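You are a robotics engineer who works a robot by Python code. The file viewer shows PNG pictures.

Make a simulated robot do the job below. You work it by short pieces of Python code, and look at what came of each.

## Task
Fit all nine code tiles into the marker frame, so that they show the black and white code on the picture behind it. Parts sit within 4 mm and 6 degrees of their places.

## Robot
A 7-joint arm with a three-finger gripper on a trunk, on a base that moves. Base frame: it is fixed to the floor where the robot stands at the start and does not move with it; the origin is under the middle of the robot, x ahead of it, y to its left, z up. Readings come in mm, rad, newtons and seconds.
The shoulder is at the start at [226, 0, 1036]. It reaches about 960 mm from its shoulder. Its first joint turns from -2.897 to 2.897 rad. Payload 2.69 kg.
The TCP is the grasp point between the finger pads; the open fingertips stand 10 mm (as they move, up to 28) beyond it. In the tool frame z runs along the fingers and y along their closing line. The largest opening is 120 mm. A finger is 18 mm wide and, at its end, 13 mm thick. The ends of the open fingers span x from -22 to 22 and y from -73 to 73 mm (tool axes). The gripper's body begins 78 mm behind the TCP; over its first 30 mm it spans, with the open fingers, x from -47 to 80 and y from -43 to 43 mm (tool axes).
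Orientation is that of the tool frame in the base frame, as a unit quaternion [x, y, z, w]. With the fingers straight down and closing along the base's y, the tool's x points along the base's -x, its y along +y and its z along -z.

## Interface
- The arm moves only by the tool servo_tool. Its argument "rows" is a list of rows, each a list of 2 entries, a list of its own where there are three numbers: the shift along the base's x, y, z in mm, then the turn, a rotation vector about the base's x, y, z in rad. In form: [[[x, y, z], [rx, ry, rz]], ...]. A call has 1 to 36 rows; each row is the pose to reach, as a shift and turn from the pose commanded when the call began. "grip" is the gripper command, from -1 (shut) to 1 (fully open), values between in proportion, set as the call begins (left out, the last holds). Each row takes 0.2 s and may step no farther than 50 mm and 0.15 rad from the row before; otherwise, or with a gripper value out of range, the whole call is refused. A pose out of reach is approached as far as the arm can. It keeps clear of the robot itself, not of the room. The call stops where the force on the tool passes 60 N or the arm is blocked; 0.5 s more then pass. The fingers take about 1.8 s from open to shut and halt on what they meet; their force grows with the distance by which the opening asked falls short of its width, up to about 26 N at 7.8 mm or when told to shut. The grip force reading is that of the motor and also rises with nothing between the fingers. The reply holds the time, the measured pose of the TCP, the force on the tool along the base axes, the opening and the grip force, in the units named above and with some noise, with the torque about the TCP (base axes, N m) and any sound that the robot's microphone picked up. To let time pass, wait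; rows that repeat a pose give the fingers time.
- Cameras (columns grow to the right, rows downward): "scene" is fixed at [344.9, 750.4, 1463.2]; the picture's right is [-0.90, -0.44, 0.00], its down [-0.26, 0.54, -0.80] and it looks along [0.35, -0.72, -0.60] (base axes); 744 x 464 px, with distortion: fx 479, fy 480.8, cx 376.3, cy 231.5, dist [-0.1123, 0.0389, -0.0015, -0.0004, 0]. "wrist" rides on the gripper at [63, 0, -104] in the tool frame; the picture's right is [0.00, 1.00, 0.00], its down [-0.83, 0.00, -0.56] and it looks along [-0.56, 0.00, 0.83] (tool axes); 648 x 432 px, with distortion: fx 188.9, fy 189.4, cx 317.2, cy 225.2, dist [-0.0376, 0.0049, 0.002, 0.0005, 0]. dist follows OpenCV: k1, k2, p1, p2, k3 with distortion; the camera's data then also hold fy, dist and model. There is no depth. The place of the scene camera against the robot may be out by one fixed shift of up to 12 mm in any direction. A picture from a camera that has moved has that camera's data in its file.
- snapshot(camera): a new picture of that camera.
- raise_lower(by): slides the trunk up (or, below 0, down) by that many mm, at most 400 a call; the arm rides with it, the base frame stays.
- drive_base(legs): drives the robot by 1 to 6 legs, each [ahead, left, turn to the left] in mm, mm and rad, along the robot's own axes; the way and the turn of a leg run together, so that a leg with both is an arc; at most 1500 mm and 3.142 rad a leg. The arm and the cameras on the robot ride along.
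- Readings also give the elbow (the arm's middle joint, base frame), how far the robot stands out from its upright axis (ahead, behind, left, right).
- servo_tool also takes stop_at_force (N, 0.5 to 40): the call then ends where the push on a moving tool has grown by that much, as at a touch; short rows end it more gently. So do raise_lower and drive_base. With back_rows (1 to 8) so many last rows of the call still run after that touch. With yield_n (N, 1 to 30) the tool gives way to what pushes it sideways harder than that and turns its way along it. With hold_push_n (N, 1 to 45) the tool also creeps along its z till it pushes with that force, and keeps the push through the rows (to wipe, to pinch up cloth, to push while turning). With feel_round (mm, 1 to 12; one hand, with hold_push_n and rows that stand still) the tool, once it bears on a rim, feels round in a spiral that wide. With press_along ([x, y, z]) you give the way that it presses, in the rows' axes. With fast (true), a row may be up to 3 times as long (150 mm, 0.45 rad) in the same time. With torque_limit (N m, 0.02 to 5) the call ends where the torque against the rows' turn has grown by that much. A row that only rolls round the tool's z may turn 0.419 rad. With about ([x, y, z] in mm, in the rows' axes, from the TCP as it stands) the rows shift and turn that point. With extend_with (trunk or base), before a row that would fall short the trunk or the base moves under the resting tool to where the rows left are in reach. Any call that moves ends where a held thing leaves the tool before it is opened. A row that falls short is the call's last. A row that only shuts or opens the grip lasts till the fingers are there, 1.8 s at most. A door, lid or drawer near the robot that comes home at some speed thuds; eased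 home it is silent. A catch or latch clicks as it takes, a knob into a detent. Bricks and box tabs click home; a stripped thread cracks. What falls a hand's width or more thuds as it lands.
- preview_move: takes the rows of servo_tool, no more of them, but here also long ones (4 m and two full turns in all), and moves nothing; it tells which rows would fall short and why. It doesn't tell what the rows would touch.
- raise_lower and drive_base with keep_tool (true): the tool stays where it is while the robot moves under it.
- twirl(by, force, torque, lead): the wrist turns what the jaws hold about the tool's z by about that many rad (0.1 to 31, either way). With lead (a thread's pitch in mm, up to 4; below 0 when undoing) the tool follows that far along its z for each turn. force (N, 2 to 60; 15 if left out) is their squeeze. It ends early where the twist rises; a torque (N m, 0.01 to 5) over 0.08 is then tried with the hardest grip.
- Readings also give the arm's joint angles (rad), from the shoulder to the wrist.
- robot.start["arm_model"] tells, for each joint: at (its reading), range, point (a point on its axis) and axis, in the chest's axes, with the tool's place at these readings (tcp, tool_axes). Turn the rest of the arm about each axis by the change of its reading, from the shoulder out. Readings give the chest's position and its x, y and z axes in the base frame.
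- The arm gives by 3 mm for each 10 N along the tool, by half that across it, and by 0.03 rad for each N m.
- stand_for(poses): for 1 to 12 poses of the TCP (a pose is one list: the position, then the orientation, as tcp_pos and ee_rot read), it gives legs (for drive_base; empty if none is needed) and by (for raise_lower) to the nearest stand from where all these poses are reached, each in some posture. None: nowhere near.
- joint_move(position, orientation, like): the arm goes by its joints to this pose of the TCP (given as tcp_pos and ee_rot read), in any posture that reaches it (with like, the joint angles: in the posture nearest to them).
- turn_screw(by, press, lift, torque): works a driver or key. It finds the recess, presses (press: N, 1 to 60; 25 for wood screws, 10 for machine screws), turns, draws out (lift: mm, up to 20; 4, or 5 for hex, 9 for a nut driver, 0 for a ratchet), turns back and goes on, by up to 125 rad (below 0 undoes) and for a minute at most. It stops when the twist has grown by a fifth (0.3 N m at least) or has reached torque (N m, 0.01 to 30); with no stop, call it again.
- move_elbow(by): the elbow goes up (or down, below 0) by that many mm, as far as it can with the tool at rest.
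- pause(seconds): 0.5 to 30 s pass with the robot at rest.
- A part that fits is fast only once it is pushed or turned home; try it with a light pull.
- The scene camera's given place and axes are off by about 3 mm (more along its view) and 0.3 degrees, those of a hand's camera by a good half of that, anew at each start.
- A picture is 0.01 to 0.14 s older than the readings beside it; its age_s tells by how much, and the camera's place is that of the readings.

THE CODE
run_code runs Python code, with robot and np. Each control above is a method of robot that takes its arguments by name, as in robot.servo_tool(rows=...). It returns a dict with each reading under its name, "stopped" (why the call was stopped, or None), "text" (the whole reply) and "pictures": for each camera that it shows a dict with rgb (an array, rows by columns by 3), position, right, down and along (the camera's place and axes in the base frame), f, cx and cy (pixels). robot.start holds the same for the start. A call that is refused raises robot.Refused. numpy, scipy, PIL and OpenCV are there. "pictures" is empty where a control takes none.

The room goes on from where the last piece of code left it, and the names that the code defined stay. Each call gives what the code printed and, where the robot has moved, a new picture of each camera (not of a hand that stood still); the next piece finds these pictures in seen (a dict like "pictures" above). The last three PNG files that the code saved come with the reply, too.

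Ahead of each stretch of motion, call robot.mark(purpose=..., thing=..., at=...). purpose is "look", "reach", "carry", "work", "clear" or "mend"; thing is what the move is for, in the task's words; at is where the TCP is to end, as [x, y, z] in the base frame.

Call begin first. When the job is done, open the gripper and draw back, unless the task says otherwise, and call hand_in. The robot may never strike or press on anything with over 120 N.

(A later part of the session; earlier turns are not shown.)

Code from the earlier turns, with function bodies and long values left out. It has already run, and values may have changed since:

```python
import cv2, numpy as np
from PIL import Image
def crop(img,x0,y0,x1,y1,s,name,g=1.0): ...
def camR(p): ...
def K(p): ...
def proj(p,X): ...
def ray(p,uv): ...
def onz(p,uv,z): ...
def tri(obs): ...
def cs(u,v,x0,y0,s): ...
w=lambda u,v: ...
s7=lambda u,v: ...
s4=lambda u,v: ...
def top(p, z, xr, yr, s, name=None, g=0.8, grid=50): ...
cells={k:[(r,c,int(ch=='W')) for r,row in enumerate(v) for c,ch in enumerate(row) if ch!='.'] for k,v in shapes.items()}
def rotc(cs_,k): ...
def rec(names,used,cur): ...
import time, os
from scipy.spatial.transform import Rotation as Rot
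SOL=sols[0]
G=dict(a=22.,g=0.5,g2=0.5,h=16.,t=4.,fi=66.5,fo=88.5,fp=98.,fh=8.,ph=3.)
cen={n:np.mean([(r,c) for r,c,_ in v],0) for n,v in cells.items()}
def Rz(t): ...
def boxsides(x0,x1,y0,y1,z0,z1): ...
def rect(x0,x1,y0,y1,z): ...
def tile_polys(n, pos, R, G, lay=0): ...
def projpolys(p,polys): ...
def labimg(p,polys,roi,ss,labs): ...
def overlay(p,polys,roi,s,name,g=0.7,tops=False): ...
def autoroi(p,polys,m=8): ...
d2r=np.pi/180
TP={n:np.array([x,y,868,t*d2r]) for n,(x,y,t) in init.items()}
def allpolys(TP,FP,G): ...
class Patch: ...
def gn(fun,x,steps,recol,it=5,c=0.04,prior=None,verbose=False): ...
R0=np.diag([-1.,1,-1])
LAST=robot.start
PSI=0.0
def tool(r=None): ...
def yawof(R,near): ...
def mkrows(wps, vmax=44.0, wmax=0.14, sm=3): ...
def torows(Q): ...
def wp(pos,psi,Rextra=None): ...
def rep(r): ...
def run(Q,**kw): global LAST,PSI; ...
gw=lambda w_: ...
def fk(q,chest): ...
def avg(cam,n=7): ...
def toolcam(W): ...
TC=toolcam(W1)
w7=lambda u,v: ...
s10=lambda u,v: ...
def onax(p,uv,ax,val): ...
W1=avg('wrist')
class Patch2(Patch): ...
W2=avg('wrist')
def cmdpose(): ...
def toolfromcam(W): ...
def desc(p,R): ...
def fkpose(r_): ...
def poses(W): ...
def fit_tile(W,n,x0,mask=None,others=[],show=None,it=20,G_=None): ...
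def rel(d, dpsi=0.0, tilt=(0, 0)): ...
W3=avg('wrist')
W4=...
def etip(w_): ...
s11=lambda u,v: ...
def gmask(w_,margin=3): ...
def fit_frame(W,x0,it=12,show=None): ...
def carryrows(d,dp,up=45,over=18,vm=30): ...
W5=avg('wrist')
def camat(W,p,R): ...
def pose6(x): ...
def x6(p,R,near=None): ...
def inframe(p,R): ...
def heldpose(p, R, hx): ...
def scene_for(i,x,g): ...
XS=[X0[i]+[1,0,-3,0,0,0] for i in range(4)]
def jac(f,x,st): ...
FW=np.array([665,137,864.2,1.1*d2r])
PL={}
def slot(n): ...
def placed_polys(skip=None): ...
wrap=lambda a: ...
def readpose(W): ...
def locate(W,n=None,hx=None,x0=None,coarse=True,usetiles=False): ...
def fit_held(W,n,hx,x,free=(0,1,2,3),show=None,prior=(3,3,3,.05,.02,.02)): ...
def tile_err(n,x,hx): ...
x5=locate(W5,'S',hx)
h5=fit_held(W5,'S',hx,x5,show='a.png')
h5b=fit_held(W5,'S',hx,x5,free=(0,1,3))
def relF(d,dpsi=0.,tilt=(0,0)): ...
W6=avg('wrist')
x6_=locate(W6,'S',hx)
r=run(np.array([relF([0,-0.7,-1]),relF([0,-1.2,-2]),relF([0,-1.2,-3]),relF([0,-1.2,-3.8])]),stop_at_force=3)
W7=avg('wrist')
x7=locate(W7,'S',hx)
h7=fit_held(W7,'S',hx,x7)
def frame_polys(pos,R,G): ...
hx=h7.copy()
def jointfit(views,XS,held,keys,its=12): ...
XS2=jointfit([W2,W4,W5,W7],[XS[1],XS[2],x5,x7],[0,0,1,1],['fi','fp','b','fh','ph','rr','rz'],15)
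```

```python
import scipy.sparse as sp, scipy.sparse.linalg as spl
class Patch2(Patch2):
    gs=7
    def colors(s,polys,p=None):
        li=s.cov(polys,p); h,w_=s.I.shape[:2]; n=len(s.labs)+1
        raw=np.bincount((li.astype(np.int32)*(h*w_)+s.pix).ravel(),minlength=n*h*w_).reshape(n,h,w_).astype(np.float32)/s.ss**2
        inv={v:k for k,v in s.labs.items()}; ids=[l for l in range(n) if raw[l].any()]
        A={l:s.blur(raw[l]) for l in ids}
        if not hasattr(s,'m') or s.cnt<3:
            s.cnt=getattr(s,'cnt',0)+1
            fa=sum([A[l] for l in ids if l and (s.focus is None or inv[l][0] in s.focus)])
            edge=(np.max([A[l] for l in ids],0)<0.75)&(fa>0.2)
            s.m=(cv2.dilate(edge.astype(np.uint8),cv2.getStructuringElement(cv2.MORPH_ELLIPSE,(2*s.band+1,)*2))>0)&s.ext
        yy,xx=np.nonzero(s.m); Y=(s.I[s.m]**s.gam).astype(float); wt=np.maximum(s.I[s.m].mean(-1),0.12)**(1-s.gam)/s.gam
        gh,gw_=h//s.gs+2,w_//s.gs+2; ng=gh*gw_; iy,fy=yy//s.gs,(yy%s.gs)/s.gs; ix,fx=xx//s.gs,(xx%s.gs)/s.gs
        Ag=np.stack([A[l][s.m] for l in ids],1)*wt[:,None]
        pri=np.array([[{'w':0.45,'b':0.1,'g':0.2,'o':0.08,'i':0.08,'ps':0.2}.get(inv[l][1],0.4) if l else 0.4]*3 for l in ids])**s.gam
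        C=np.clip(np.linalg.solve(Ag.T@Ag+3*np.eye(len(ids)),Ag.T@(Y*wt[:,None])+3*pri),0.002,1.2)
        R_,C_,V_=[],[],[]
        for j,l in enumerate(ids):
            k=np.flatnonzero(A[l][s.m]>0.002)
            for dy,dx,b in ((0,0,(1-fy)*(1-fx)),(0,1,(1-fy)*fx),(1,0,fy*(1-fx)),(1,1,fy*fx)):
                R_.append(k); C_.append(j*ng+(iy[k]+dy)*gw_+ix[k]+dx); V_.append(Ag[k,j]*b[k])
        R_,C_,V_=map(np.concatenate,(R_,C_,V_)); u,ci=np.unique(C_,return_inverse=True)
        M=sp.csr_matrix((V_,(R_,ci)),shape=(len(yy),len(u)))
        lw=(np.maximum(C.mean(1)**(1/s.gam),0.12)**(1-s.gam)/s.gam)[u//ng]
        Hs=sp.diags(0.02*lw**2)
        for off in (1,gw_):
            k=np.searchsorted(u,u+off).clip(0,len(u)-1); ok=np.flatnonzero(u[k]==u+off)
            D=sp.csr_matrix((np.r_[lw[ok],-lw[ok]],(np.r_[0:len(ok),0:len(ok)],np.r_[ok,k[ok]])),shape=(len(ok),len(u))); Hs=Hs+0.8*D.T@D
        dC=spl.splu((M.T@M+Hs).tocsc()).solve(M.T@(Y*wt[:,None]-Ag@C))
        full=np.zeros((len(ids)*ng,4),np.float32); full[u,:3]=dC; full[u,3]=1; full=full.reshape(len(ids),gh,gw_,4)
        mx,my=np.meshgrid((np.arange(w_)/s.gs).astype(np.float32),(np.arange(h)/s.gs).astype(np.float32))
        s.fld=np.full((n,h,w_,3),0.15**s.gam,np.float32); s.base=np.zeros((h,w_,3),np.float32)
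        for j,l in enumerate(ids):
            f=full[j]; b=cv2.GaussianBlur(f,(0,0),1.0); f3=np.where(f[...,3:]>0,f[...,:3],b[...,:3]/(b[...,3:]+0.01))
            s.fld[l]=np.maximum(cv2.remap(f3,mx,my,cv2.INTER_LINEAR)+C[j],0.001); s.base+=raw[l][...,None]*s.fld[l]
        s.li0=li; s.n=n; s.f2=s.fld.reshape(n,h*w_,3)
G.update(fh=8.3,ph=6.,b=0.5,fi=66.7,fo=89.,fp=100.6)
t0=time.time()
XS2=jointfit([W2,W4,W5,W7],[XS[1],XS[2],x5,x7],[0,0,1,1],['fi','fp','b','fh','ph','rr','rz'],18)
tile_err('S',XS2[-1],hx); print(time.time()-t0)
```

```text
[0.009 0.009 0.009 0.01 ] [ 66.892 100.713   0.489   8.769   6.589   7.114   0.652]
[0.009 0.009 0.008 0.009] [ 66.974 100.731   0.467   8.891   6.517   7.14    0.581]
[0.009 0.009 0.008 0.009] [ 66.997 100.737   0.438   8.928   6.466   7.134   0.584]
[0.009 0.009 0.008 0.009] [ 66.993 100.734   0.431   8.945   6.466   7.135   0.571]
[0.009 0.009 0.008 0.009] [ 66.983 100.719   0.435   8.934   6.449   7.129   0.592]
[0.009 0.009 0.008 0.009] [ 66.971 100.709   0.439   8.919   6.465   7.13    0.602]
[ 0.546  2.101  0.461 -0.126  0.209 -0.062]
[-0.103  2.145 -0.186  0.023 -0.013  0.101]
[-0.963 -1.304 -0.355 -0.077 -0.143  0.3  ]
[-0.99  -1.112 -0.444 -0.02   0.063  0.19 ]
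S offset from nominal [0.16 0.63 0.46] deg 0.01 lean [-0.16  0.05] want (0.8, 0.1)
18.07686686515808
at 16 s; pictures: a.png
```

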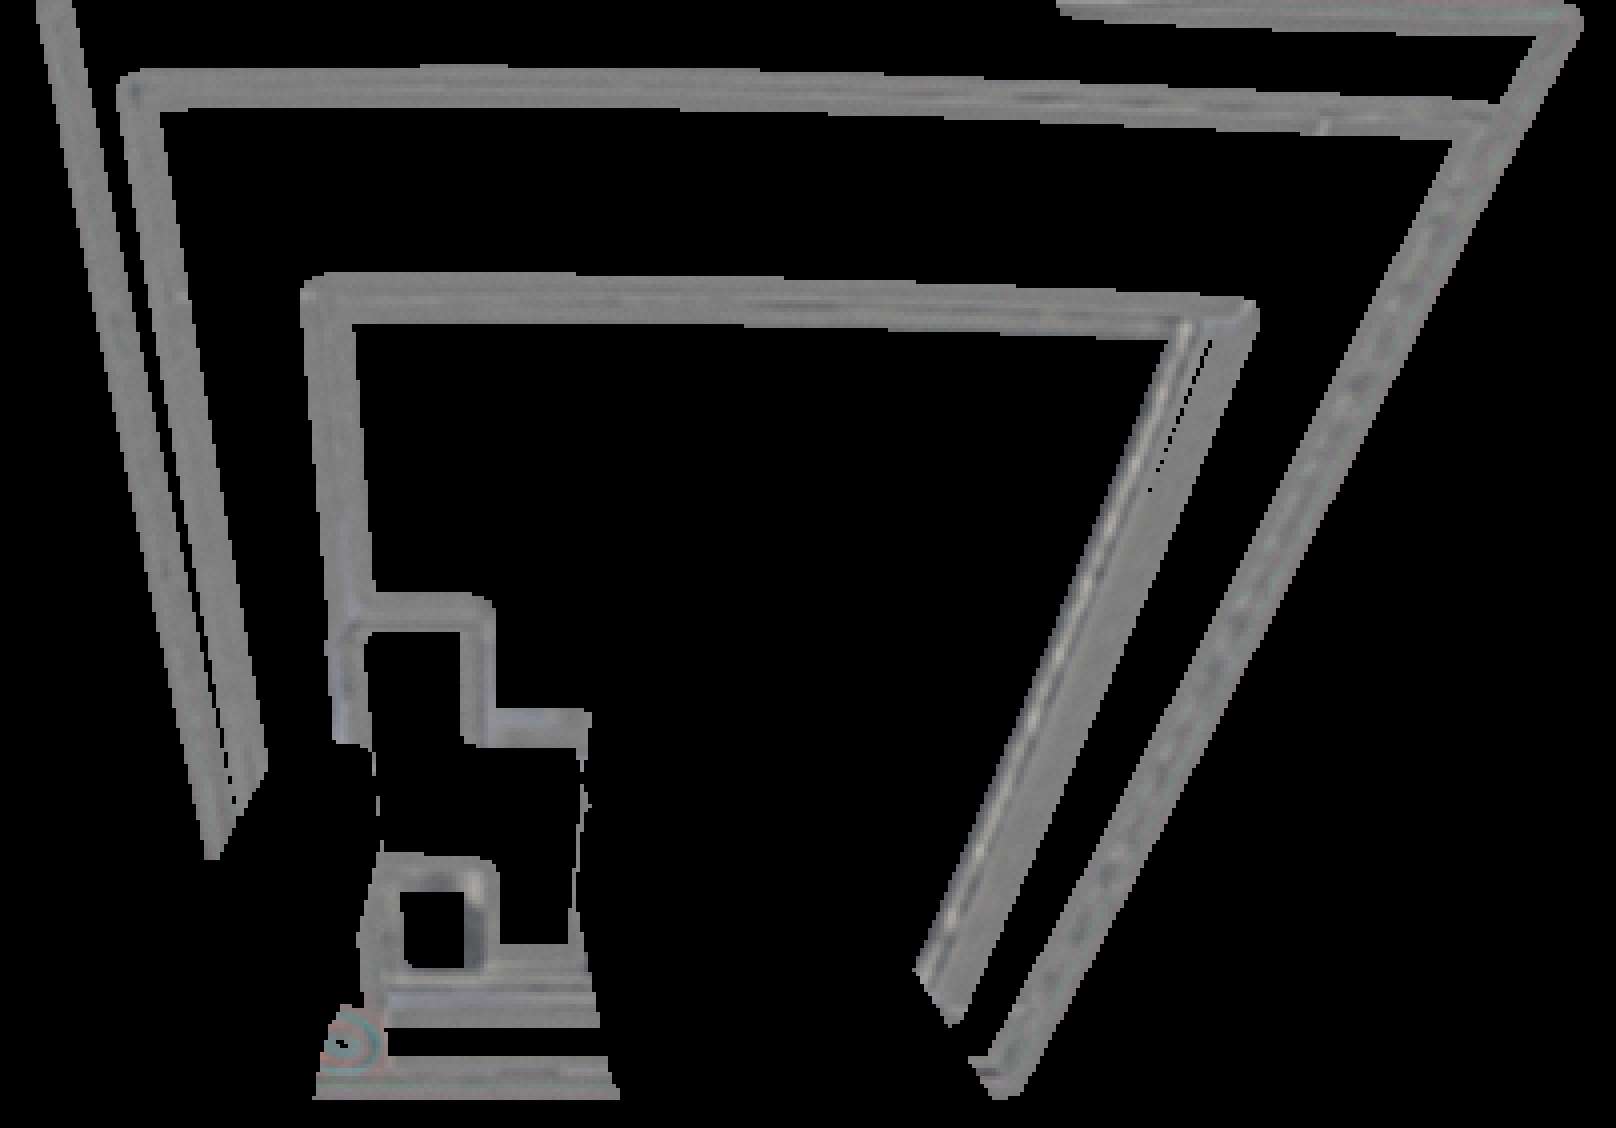

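```python
FW=np.array([665.4,136.6,864.3,1.05*d2r]); ZT=870.4
def slot(n):
    rc=np.mean(list(SOL[n][3]),0); return np.array([(2.5-rc[0])*22,(2.5-rc[1])*22,12.]),SOL[n][0]*np.pi/2
TW={n:np.array([v[0]-5,v[1]-0.3,ZT,v[3]]) for n,v in TP.items() if n!='S'}
# place yaw, grasp centre (row, col), width, depth, approximate pick yaw
GR={'U':(-90,(1,0.3),65.2,8.5,-191),'V':(-90,(4.5,1.05),43.2,8.5,-159),'T':(-180,(3,1.5),43.2,8.5,-69),'O':(-270,(1.5,4.05),43.2,9,-110),
    'J':(-90,(1,4.9),65.2,8.5,-74),'L':(-180,(3.9,5),21.2,8.5,-97),'I':(-90,(4,0),65.2,6,-54),'P':(0,(3.7,3.5),43.2,6,-76)}
def grasp_pose(n,tw):
    pp,(r_,c_),w_,dep,near=GR[n]; c,th=slot(n)
    loc=Rz(-th)@(np.array([(2.5-r_)*22,(2.5-c_)*22,12.])-c)
    psi=tw[3]+pp*d2r-th; psi=near*d2r+wrap(psi-near*d2r)+0.3*d2r
    p=tw[:3]+Rz(tw[3])@loc-Rz(psi)@R0@np.array([0,-1.3,etip(w_)-dep]); return p,psi
VB=np.array([1.6,0.3,0])  # seen hand = read hand + R VB
def cmd_to(p,psi):
    pc,Rc=cmdpose(); return p-Rz(psi)@R0@VB-pc+[0,0,1.0],psi-yawof(Rc,PSI)
def travel(d,dp,up=38,over=20,via=None):
    d=np.array(d,float); w_=[rel([0,0,up*0.7]),rel([d[0]*0.15,d[1]*0.15,up],dp*0.15)]+(via or [])+[rel([d[0],d[1],d[2]+over],dp),rel(d,dp)]
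    return mkrows(w_,vmax=[14]+[38]*(len(w_)-2)+[12])
PL['S']=np.r_[slot('S')[0]+[0.2,0.5,0],slot('S')[1]]
robot.mark(purpose='clear',thing='S-shaped code tile',at=[708,149,920])
r=run(np.array([rel([0,0,0.7])]*4+[rel([0,0,z]) for z in (3,8,16)]),grip=gw(52))
W8=avg('wrist')
p,psi=grasp_pose('U',TW['U']); d,dp=cmd_to(p+[0,0,22],psi)
Q=travel(d,dp,up=25); print(p,psi/d2r,len(Q),robot.preview_move(rows=torows(Q))['text'])
x8=locate(W8,usetiles=False)
def fit_placed(W,x,n,show=None,extra=[],freez=False):
    c=camat(W,*pose6(x)); P0=frame_polys(np.zeros(3),np.eye(3),G)+placed_polys(n)+extra
    pf=lambda y: P0+tile_polys(n,np.array(y[:3]),Rz(y[3]),G)
    P_=Patch2(c,pf(PL[n]),1.0,2.2,0,ss=12,m=10,band=4,mask=gmask(W['w'],2),focus=[n])
    y,e=gn(lambda y:P_.res(pf(y)),PL[n],[.25,.25,.3,.008],lambda y:P_.colors(pf(y)),15,c=0.02,prior=[2,2,3 if freez else .001,.04])
    if show: P_.show(pf(y),show,5)
    print('placed',n,(y[:3]-slot(n)[0]).round(2),round(wrap(y[3]-slot(n)[1])/d2r,2),'rms',round(e,4)); return y
PL['S']=fit_placed(W8,x8,'S','a.png'); fit_placed(W8,x8,'S',freez=True)
if r['gripper_width']>49 and abs(PL['S'][:2]-slot('S')[0][:2]).max()<1.6:
    robot.mark(purpose='reach',thing='U-shaped code tile',at=[float(v) for v in p])
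    r=run(Q,grip=gw(80)); WA=avg('wrist')
```

```text
t 18.5 stop None tcp [709.1 147.1 909.6] psi -268.87 tilt [-0.08 -0.24] F [-0.3, 0.3, 0.0] T [-0.02, 0.02, -0.01] w 52.0 gf 0.1 q [0.606, 1.93, -1.592, 1.751, -1.223, 1.487, 2.679] elb [525.5, -164.3, 1167.3]
[ 630.238 -172.191  886.737] -189.79199273294512 15 every row is in reach
hand in frame [  43.24    9.48   45.44   -0.04   -0.13 -269.79] vs read [-0.58 -0.68  0.22 -0.02  0.1   0.08] rms 0.0104
placed S [0.09 0.32 0.  ] 0.21 rms 0.016
placed S [0.09 0.31 0.01] 0.2 rms 0.016
t 22.0 stop None tcp [ 628.3 -171.6  908.6] psi -189.76 tilt [0.13 0.22] F [0.3, -0.5, -0.2] T [0.03, 0.0, 0.03] w 80.0 gf 0.0 q [1.408, 1.688, -1.358, 1.988, -1.374, 1.716, 0.777] elb [319.2, -346.4, 1082.6]
at 22 s; pictures: scene, wrist, a.png
```

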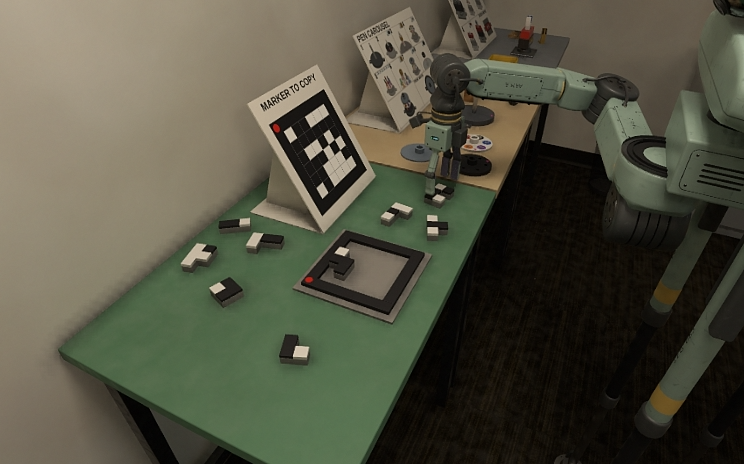

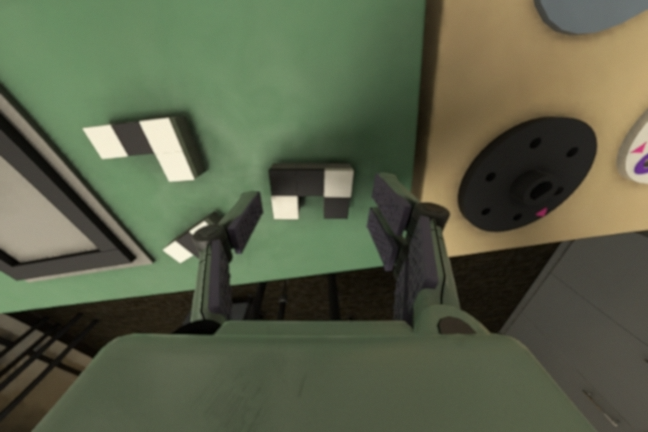

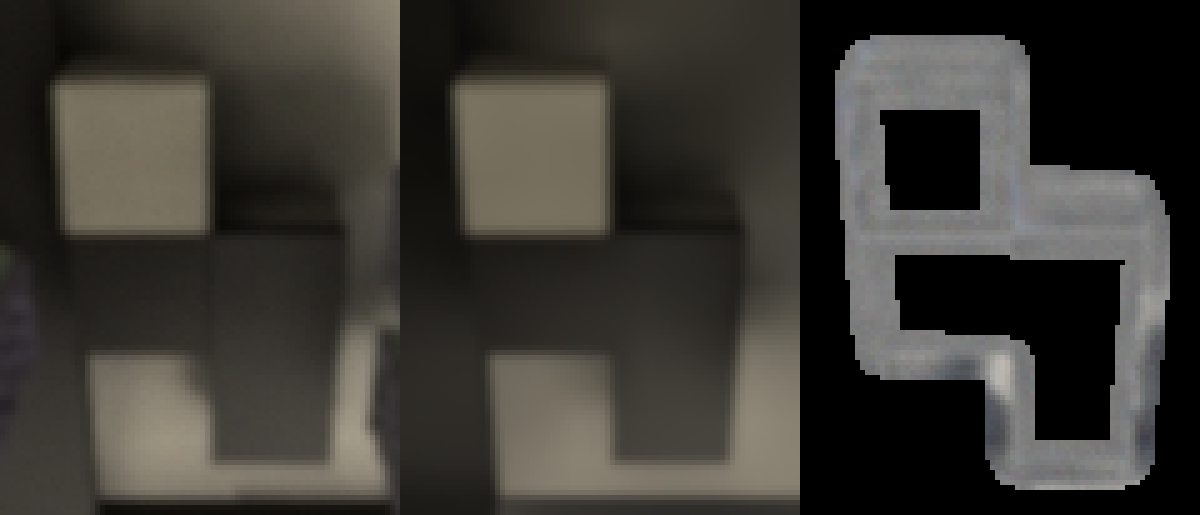

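```python
def worldpose(W):
    x=0.35*x6(*toolfromcam(W))+0.65*x6(*W['tool']); p,R=pose6(x); return p+R@VB,R
def fit_free(W,n,show=None):
    p,R=worldpose(W); c=camat(W,p,R); x=TW[n].copy()
    oth=sum([tile_polys(m,v[:3],Rz(v[3]),G) for m,v in TW.items() if m!=n and np.linalg.norm(v[:2]-x[:2])<130],[])
    Wb=dict(c,rgb=255*cv2.GaussianBlur((W['rgb']/255.)**2.2,(0,0),2.0)**(1/2.2))
    pf=lambda y: tile_polys(n,np.array([y[0],y[1],ZT]),Rz(y[2]),G)+oth
    P_=Patch(Wb,pf(x[[0,1,3]]),2.24,2.2,0,ss=4,m=16,band=8,mask=gmask(W['w'],5),focus=[n])
    y,e=gn(lambda y:P_.res(pf(y)),x[[0,1,3]],[.8,.8,.02],lambda y:P_.colors(pf(y)),15,c=0.1)
    x,e=fit_tile(c,n,[y[0],y[1],ZT,y[2]],mask=gmask(W['w']),others=oth,show=show)
    zf=x[2]; k=((0.5*ZT+0.5*zf)-c['position'][2])/(zf-c['position'][2]); x[:3]=c['position']+(x[:3]-c['position'])*k
    print(n,'at',x[:3].round(1),'z fit',round(zf,1),'deg',round(x[3]/d2r,2),'moved',(x-TW[n])[:2].round(1),round((x-TW[n])[3]/d2r,1),'rms',round(e,4)); return x,e
def aim(W,n):
    x,e=fit_free(W,n,'a.png'); TW[n]=x; p,R=worldpose(W); pg,psi=grasp_pose(n,x)
    d=pg-p; dp=psi-yawof(R,PSI); print('move',d.round(2),round(dp/d2r,2)); return d,dp,e,pg
WA2=avg('wrist'); print(np.abs(WA2['rgb']-WA['rgb']).max())
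d,dp,e,pg=aim(WA2,'U'); TW['L'],_=fit_free(WA2,'L')
for nm,uv,xx in [('s near',(259,191),9),('d1 near',(377,173),22)]: print(nm,onax(TC,np.array(uv,float),0,xx),etip(80))
```

```text
5.0
U at [ 630.1 -166.3  870.7] z fit 871.0 deg -10.08 moved [1.8 4.3] 0.0 rms 0.0117
move [  2.36   4.18 -22.02] -0.13
L at [688.3 -53.5 870.7] z fit 871.0 deg -5.93 moved [1.2 3. ] -0.2 rms 0.0106
s near [  9.    -41.999  22.391] 22.31660400998964
d1 near [22.    41.068 23.025] 22.31660400998964
at 22 s; pictures: a.png
```

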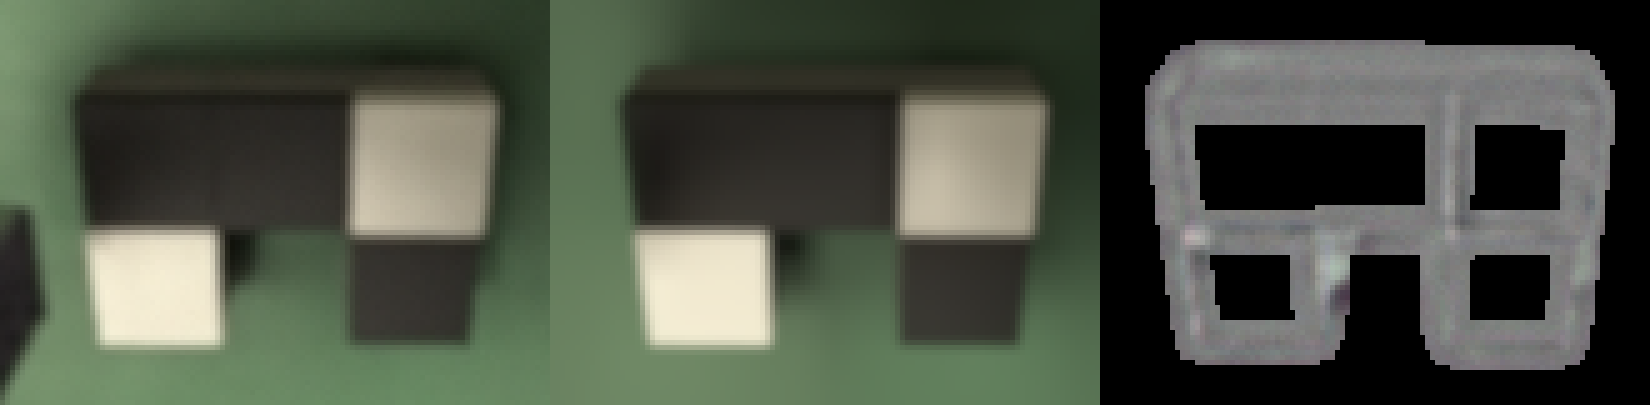

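```python
NAME={'U':'U-shaped code tile','V':'small corner code tile','T':'T-shaped code tile','O':'square code tile','J':'L-shaped code tile with two white cells','L':'L-shaped code tile with three white cells','I':'straight code tile','P':'P-shaped code tile','S':'S-shaped code tile'}
def held_on_table(W,n):
    p,R=worldpose(W); x,e=fit_free(W,n,'a.png')
    Rt=Rz(x[3]); y=x[3]-yawof(R,PSI); ev=Rot.from_matrix(R.T@Rt@Rz(-y)@R0).as_rotvec()
    h=np.r_[R.T@(x[:3]-p),y,0,ev[1]]; print('held',(h*[1,1,1,57.3,57.3,57.3]).round(2),'depth',round(etip(W['w'])-h[2],1)); return h
def pick(n,d,dp,pg):
    robot.mark(purpose='reach',thing=NAME[n],at=[float(v) for v in pg])
    r=run(mkrows([rel([d[0],d[1],-8],dp),rel(d,dp)],vmax=5,sm=2),stop_at_force=8)
    if r['stopped']: return None,None
    r=run(np.zeros((1,6)),grip=gw(GR[n][2]-8.2))
    W=avg('wrist'); return W,held_on_table(W,n)
WG,hx=pick('U',d,dp,pg)
```

```text
t 23.5 stop None tcp [ 632.5 -168.9  887.5] psi -189.76 tilt [0.14 0.33] F [-0.6, 0.3, -0.4] T [0.03, -0.01, 0.0] w 80.0 gf 0.0 q [1.4, 1.665, -1.401, 1.998, -1.412, 1.688, 0.787] elb [323.2, -346.4, 1077.1]
t 24.5 stop None tcp [ 632.5 -168.9  887.6] psi -189.76 tilt [0.13 0.22] F [0.8, -0.1, -0.3] T [0.0, -0.04, 0.0] w 65.7 gf 21.2 q [1.4, 1.665, -1.4, 2.0, -1.412, 1.688, 0.787] elb [323.2, -346.4, 1077.1]
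U at [ 631.  -167.   870.5] z fit 870.6 deg -9.68 moved [ 0.9 -0.8] 0.4 rms 0.0135
held [ -3.4   -1.49  16.96 180.02   0.     0.19] depth 7.8
at 25 s; pictures: scene, wrist, a.png
```

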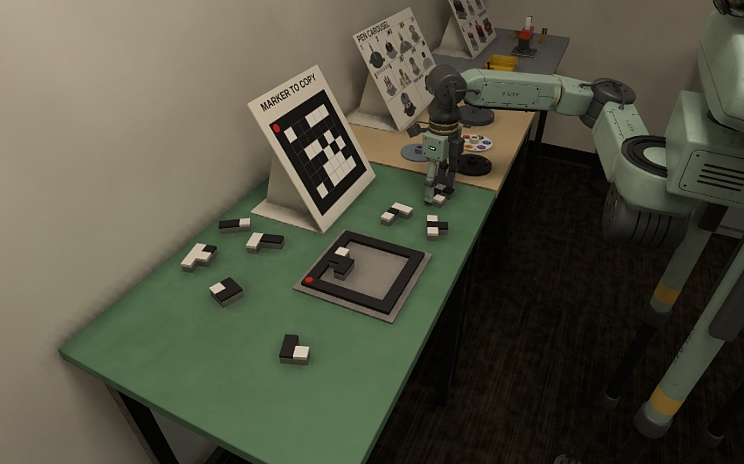

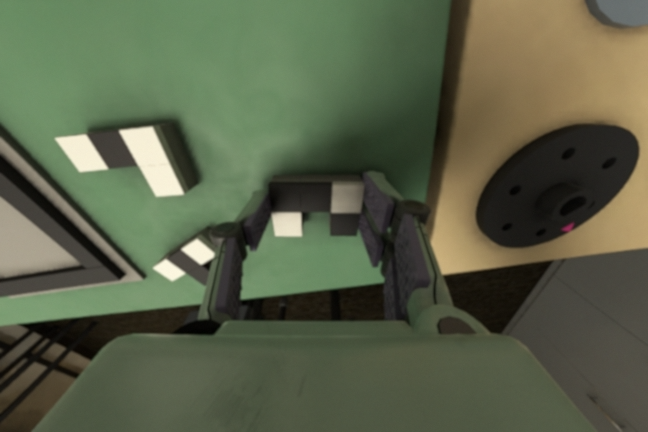

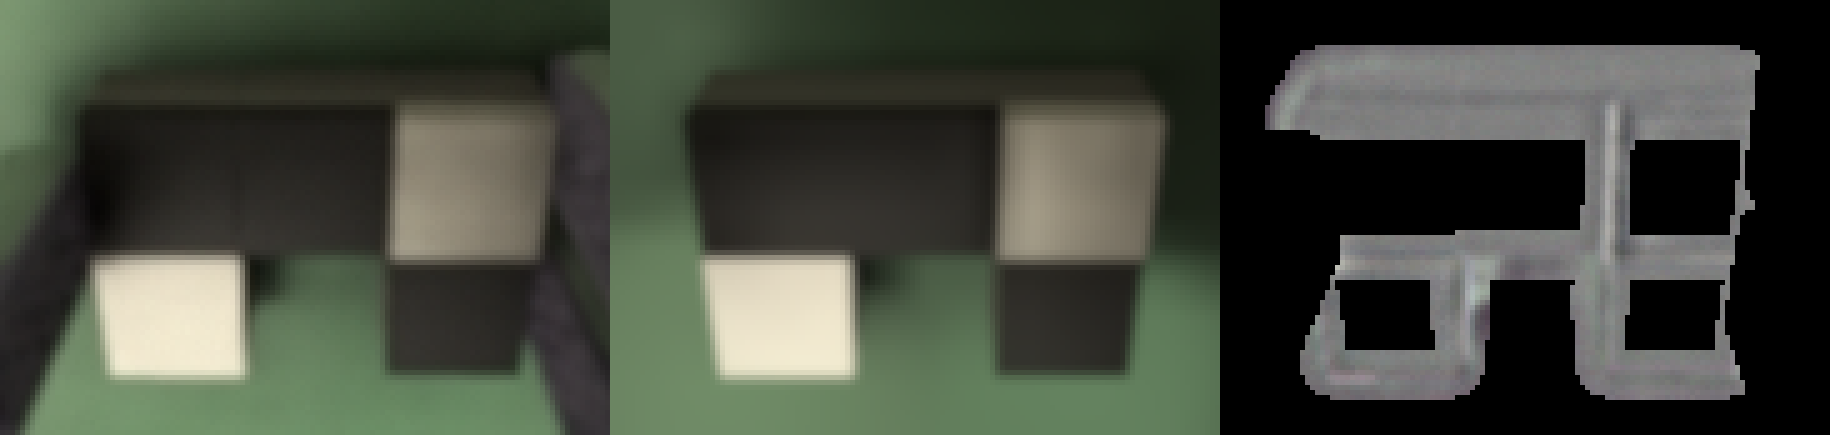

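```python
def tile_polys(n,pos,R,G,lay=0):
    a=G['a']; col={(r,c):w_ for r,c,w_ in cells[n]}; occ=set(col); out=[]; g=G['g']
    for r,c,w_ in cells[n]:
        cx=-(r-cen[n][0])*a; cy=-(c-cen[n][1])*a; nb=[(r+1,c),(r-1,c),(r,c+1),(r,c-1)]; sg=np.array([1,-1,1,-1])
        ext=np.array([cx-a/2,cx+a/2,cy-a/2,cy+a/2])+sg*[g*(k not in occ) for k in nb]
        for (z0,z1,L,lab) in ((-G['h'],-12,2,'g'),(-12,-G['t'],4,'g'),(-G['t'],0,6,'w' if w_ else 'b')):
            for d,q in boxsides(*ext,z0,z1).items():
                if (r-d[0],c-d[1]) not in occ: out.append((L+lay,(n,lab,d),q,(d[0],d[1],0)))
        out.append((7+lay,(n,'b','top'),rect(*ext,0),(0,0,1)))
        if w_: out.append((7.5+lay,(n,'w','top'),rect(*(ext+sg*[G['bw']*(col.get(k)==0)+G['bo']*(k not in occ) for k in nb]),0),(0,0,1)))
    return [(L,lab,np.array(q)@R.T+pos,R@np.array(nn,float)) for L,lab,q,nn in out]
G.update(bw=0.1,bo=0.0)
PSI_=PSI
for W,n,x0,ps in [(WA2,'U',[630.1,-166.3,870.7,-10.08*d2r],-190),(WA2,'L',TW['L'],-190),(W2,'S',[557.7,307.9,870.6,-.306],-107),(W2,'V',[676.2,365.6,870.6,.375],-107),(W3,'S',[557.9,307.6,870.6,-.309],-107),(W1,'S',[558.4,308.4,870.4,-.308],-107),(W1,'V',[676.7,366,870.4,.375],-107)]:
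    c=camat(W,*worldpose(W))
    pf=lambda x: tile_polys(n,np.array(x[:3]),Rz(x[3]),dict(G,g=x[4],bw=x[5],bo=x[6]))
    x=np.r_[x0,0.35,0.1,0.0]; P_=Patch2(c,pf(x),1.0,2.2,0,ss=24,m=10,band=4,mask=gmask(W['w']),focus=[n])
    x,e=gn(lambda x:P_.res(pf(x)),x,[.2,.2,.3,.008,.1,.1,.1],lambda x:P_.colors(pf(x)),30,c=0.015); print(n,x.round(2),round(e,4))
```

```text
U [ 630.64 -166.49  871.86   -0.18    0.64    0.04   -0.08] 0.0115
L [688.28 -53.66 870.89  -0.1    0.37   0.1   -0.01] 0.0102
S [558.11 308.01 871.01  -0.31   0.41   0.06  -0.05] 0.0071
V [676.38 365.37 871.34   0.37   0.36   0.01   0.  ] 0.0064
S [558.24 307.63 870.68  -0.31   0.43   0.06  -0.1 ] 0.0086
S [558.48 308.87 871.13  -0.31   0.37  -0.24   0.12] 0.0058
V [676.57 365.55 870.49   0.37   0.4    0.13  -0.01] 0.0062
at 25 s; pictures: none, as the robot has not moved
```

```python
G.update(bw=0.07,bo=-0.03); ZT=870.6
def hand_for(n,hx,off,ang=0.):
    c,th=slot(n); psi=FW[3]+th+ang-hx[3]; psi=GR[n][0]*d2r+wrap(psi-GR[n][0]*d2r)
    return FW[:3]+Rz(FW[3])@(c+np.array(off,float))-Rz(psi)@R0@hx[:3],psi
def carry(n,hx,off,via=None,up=46):
    p,psi=hand_for(n,hx,off); d,dp=cmd_to(p,psi-0.12*d2r); Q=travel(d,dp,up=up,over=14,via=via)
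    t=robot.preview_move(rows=torows(Q))['text']; print(len(Q),t); assert 'every row' in t
    robot.mark(purpose='carry',thing=NAME[n],at=[float(v) for v in hand_for(n,hx,[0,0,0])[0]])
    return run(Q)
BIAS=np.zeros(6)
def measure(n,coarse=False,refit=()):
    global hx,WM,XM,BIAS
    WM=avg('wrist'); xr=readpose(WM)
    XM=locate(WM,n,hx,x0=xr+(0 if coarse else BIAS*[1,1,1,0,0,0]),coarse=True); BIAS=XM-xr
    hx=fit_held(WM,n,hx,XM,free=(0,1,2,3),prior=(3,3,.12,.05,.02,.02),show='a.png')
    ex=tile_polys(n,*heldpose(*pose6(XM),hx),G,lay=10)
    out={m:fit_placed(WM,XM,m,extra=ex) for m in refit}
    c=camat(WM,*pose6(XM)); roi=(220,110,420,290)
    a=overlay(c,frame_polys(np.zeros(3),np.eye(3),G)+placed_polys()+ex,roi,4,None,0.55)
    b=cv2.resize(WM['rgb'][110:290,220:420],None,fx=4,fy=4,interpolation=cv2.INTER_CUBIC); b=(255*(np.clip(b,0,255)/255)**0.55).astype(np.uint8)
    Image.fromarray(np.hstack([b,a])).save('b.png')
    return (*tile_err(n,XM,hx),out)
r=carry('U',hx,[0.1,2.5,24.5])
er,an,out=measure('U',True,['S'])
```

```text
19 every row is in reach
t 28.6 stop None tcp [699.8 188.3 918.6] psi -89.03 tilt [ 0.25 -0.4 ] F [0.0, -0.5, -0.9] T [-0.04, 0.02, -0.01] w 65.7 gf 20.3 q [0.504, 1.745, -1.417, 1.728, -1.377, 1.688, -0.339] elb [553.7, -141.8, 1102.4]
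hand in frame [ 36.03  50.93  54.91   0.17  -0.58 -89.88] vs read [ 0.93  0.46  0.61 -0.02 -0.2   0.09] rms 0.0084
held [ -3.28  -1.08  16.81 179.86   0.     0.19] rms 0.0106
placed S [0.16 0.89 0.  ] -0.35 rms 0.0102
U offset from nominal [ 2.12  1.5  26.08] deg -0.02 lean [-0.58 -0.37] want (1, 1)
at 29 s; pictures: scene, wrist, a.png, b.png
```

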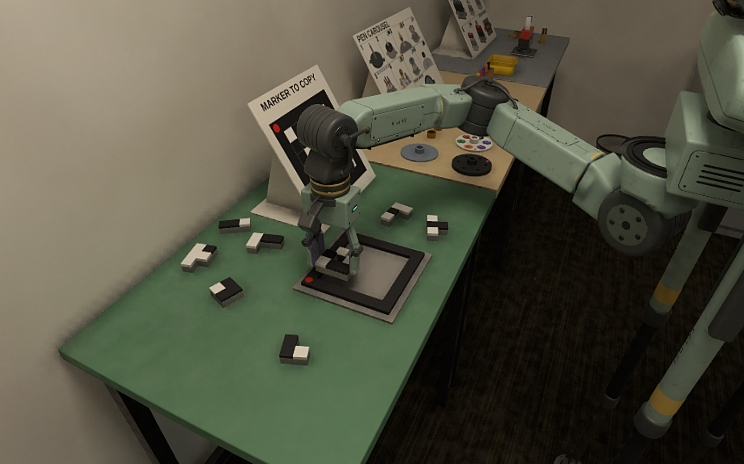

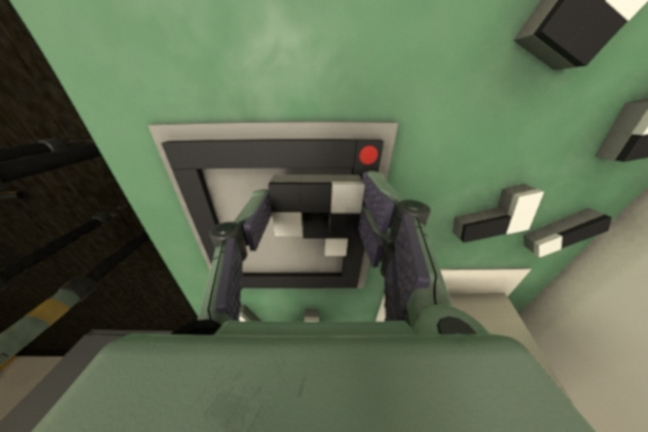

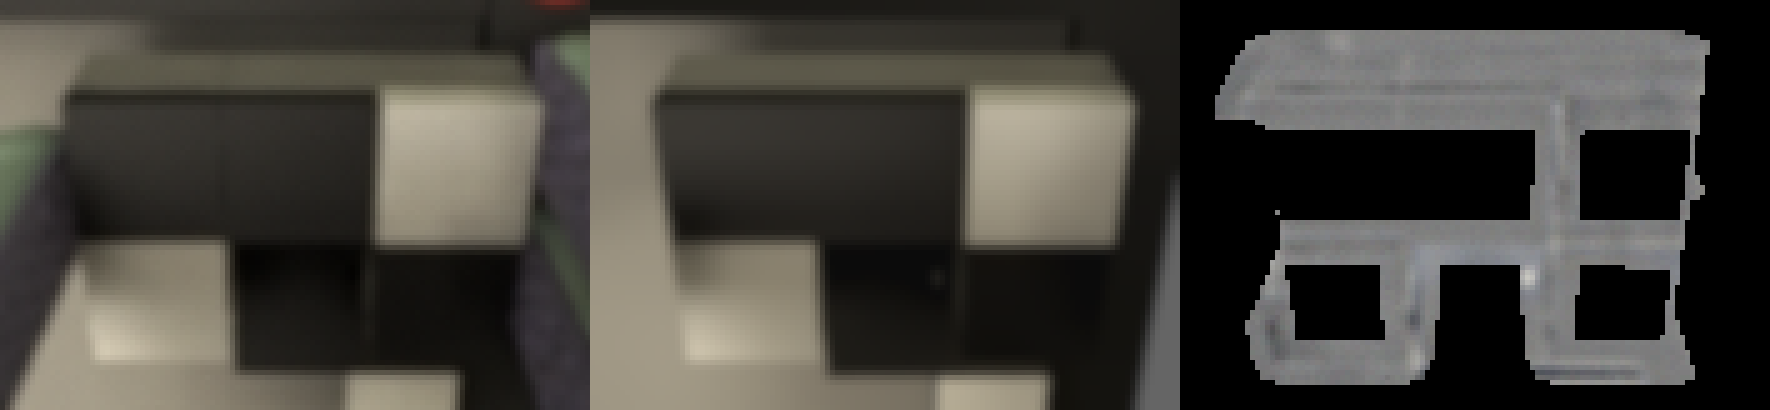

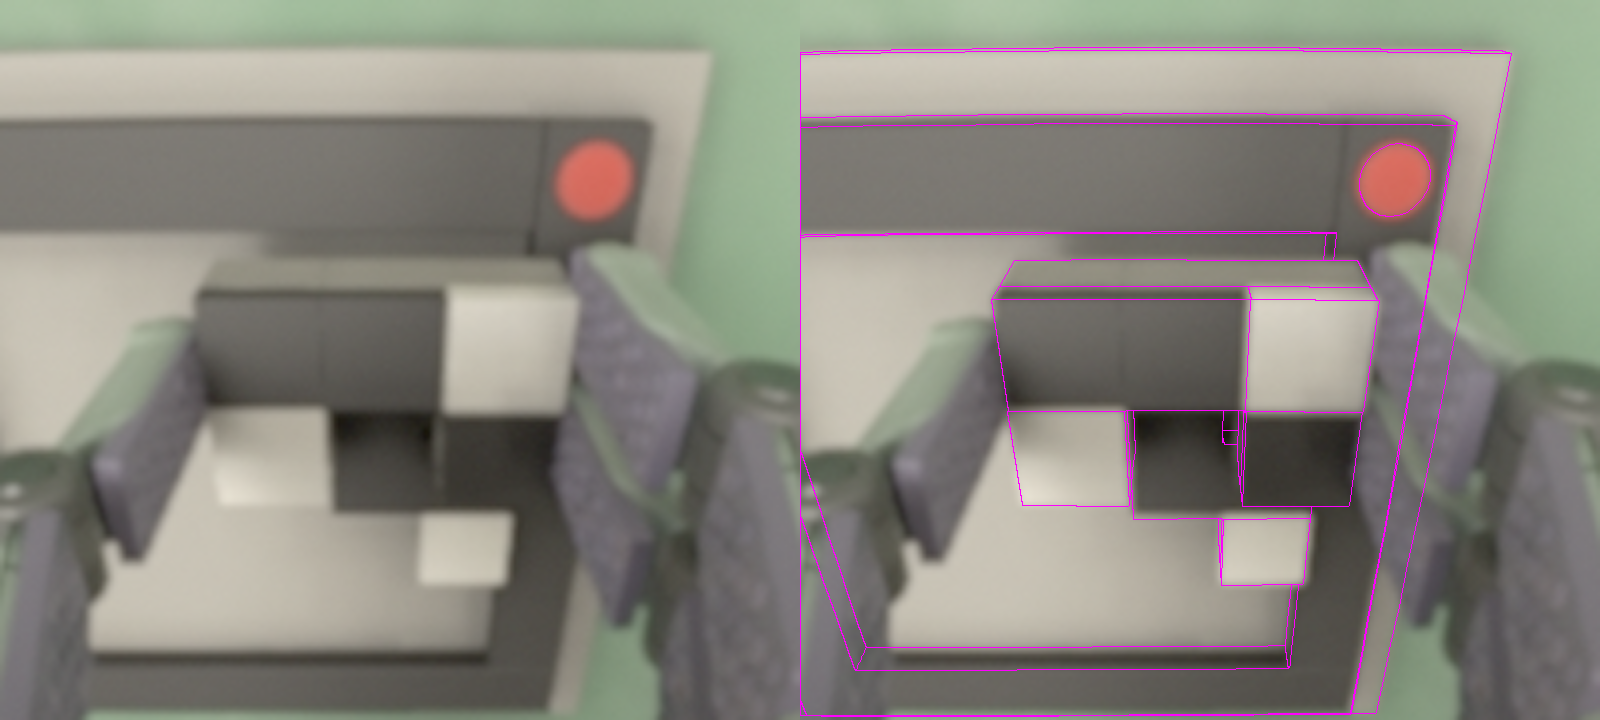

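```python
def slot(n):
    rc=np.mean(list(SOL[n][3]),0); return np.array([(2.5-rc[0])*22,(2.5-rc[1])*22,11.6]),SOL[n][0]*np.pi/2
PL['S']=np.r_[slot('S')[0]+[0.12,0.55,0],slot('S')[1]]
HIST=[]
def note_(): HIST.append((x6(*inframe(*cmdpose())),XM.copy(),np.array(LAST['joint angles']),np.array(LAST['contact_force'])))
note_()
def step(n,to,ang=0.,f=5,v=3.,first=None,refit=(),gain=1.0):
    er,an=tile_err(n,XM,hx); d=np.array(to,float)-er; d[:2]*=gain; da=ang*d2r-an
    if abs(da)<0.15*d2r: da=0.
    w_=[relF(d,da)] if first is None else [relF([d[0],d[1],-first],da),relF(d,da)]
    r=run(mkrows(w_,vmax=v,sm=2),stop_at_force=f); o=measure(n,refit=refit); note_(); return o
er,an,out=step('U',[0.2,2.2,21.8])
```

```text
U offset from nominal [ 2.12  1.5  26.48] deg -0.02 lean [-0.58 -0.37] want (1, 1)
t 29.5 stop None tcp [696.  187.2 914.1] psi -89.11 tilt [-0.08  0.08] F [-0.6, -0.2, -0.1] T [-0.01, 0.0, 0.01] w 65.7 gf 21.1 q [0.503, 1.74, -1.424, 1.731, -1.377, 1.688, -0.335] elb [552.4, -137.8, 1101.9]
hand in frame [ 34.08  50.84  50.18  -0.05  -0.03 -89.94] vs read [ 1.69  0.45 -0.4   0.01 -0.07  0.12] rms 0.0082
held [ -3.3   -1.06  16.83 179.92   0.     0.19] rms 0.0102
U offset from nominal [ 0.03  1.32 21.75] deg -0.02 lean [-0.03 -0.15] want (1, 1)
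at 30 s; pictures: scene, wrist, a.png, b.png
```

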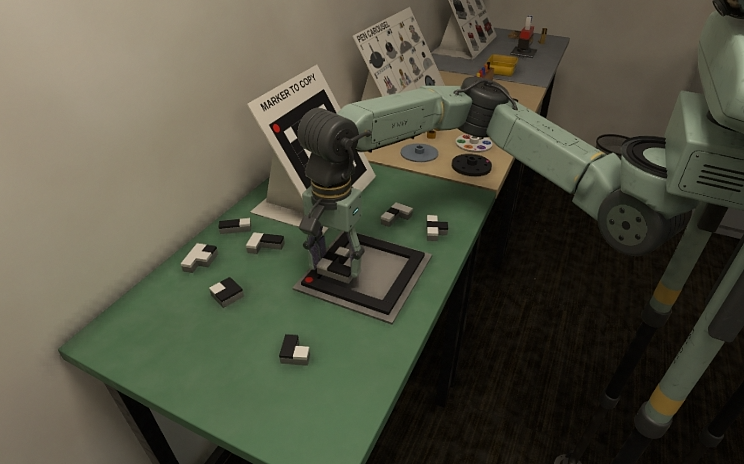

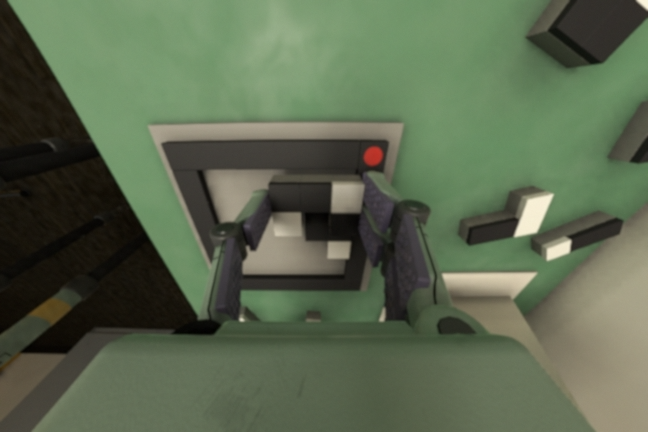

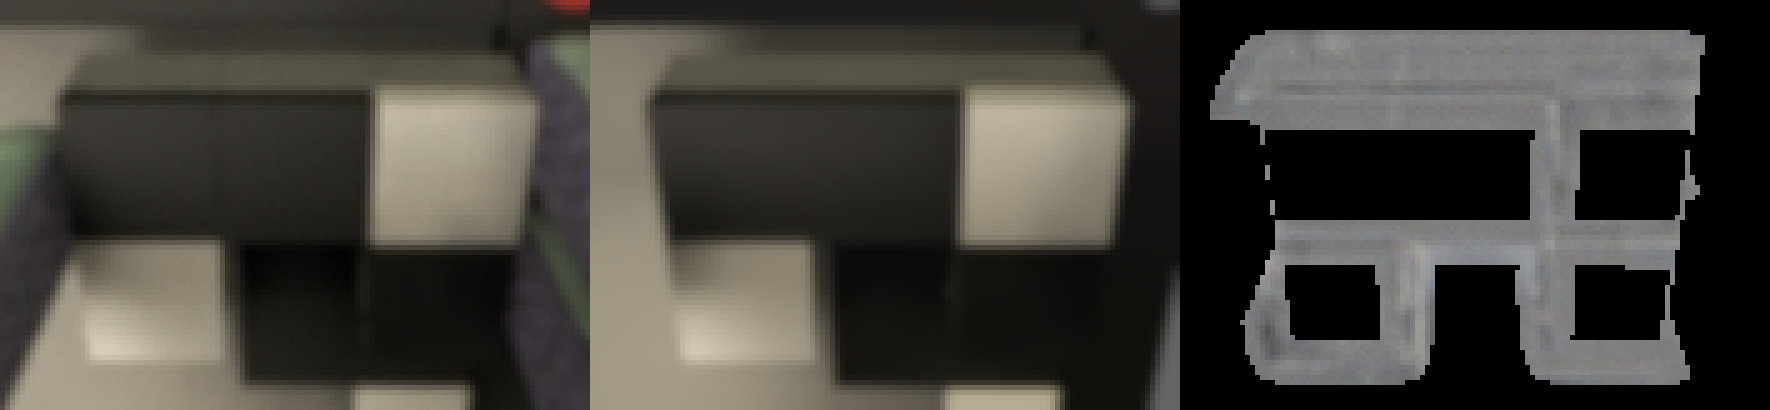

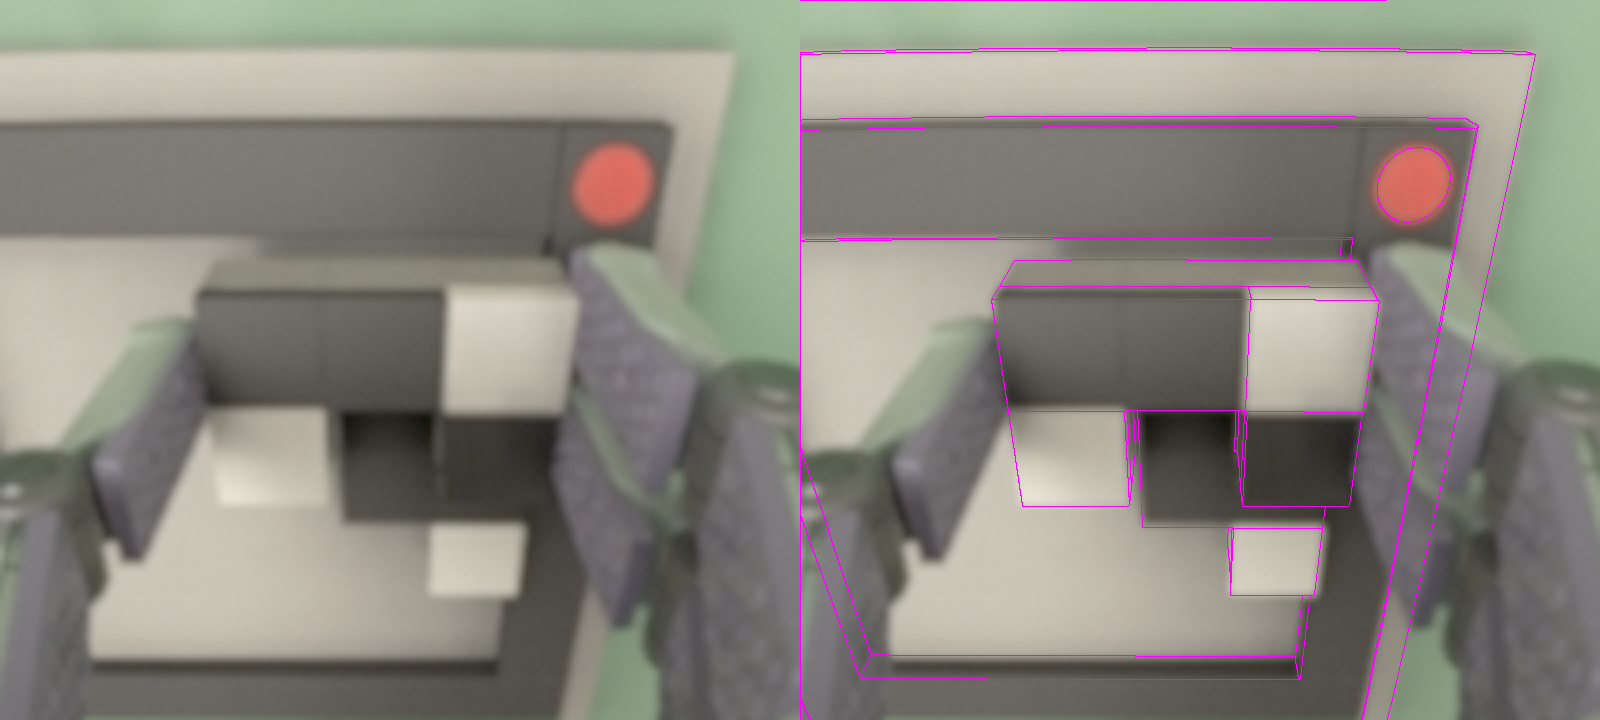

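```python
def moves(n,w_,f=5,v=3.,refit=()):
    r=run(mkrows([relF(x[:3],x[3]*d2r if len(x)>3 else 0.) for x in w_],vmax=v,sm=2),stop_at_force=f); o=measure(n,refit=refit); note_(); return o
er,an,out=moves('U',[[0,0,-5],[0.3,-0.5,-12]],refit=['S'])
```

```text
t 31.2 stop None tcp [697.1 187.5 901.6] psi -89.11 tilt [-0.08  0.08] F [0.6, -0.1, 0.3] T [0.0, 0.01, -0.02] w 65.7 gf 20.7 q [0.506, 1.714, -1.433, 1.744, -1.403, 1.681, -0.332] elb [555.4, -142.5, 1092.0]
hand in frame [ 34.6   49.8   37.16  -0.1    0.21 -89.92] vs read [ 1.92  0.04 -0.53 -0.01  0.1   0.14] rms 0.0077
held [ -3.28  -1.11  16.81 179.91   0.     0.19] rms 0.012
placed S [0.2  0.04 0.  ] -0.25 rms 0.0111
U offset from nominal [0.44 0.29 8.76] deg -0.02 lean [ 0.21 -0.1 ] want (1, 1)
at 31 s; pictures: scene, wrist, a.png, b.png
```

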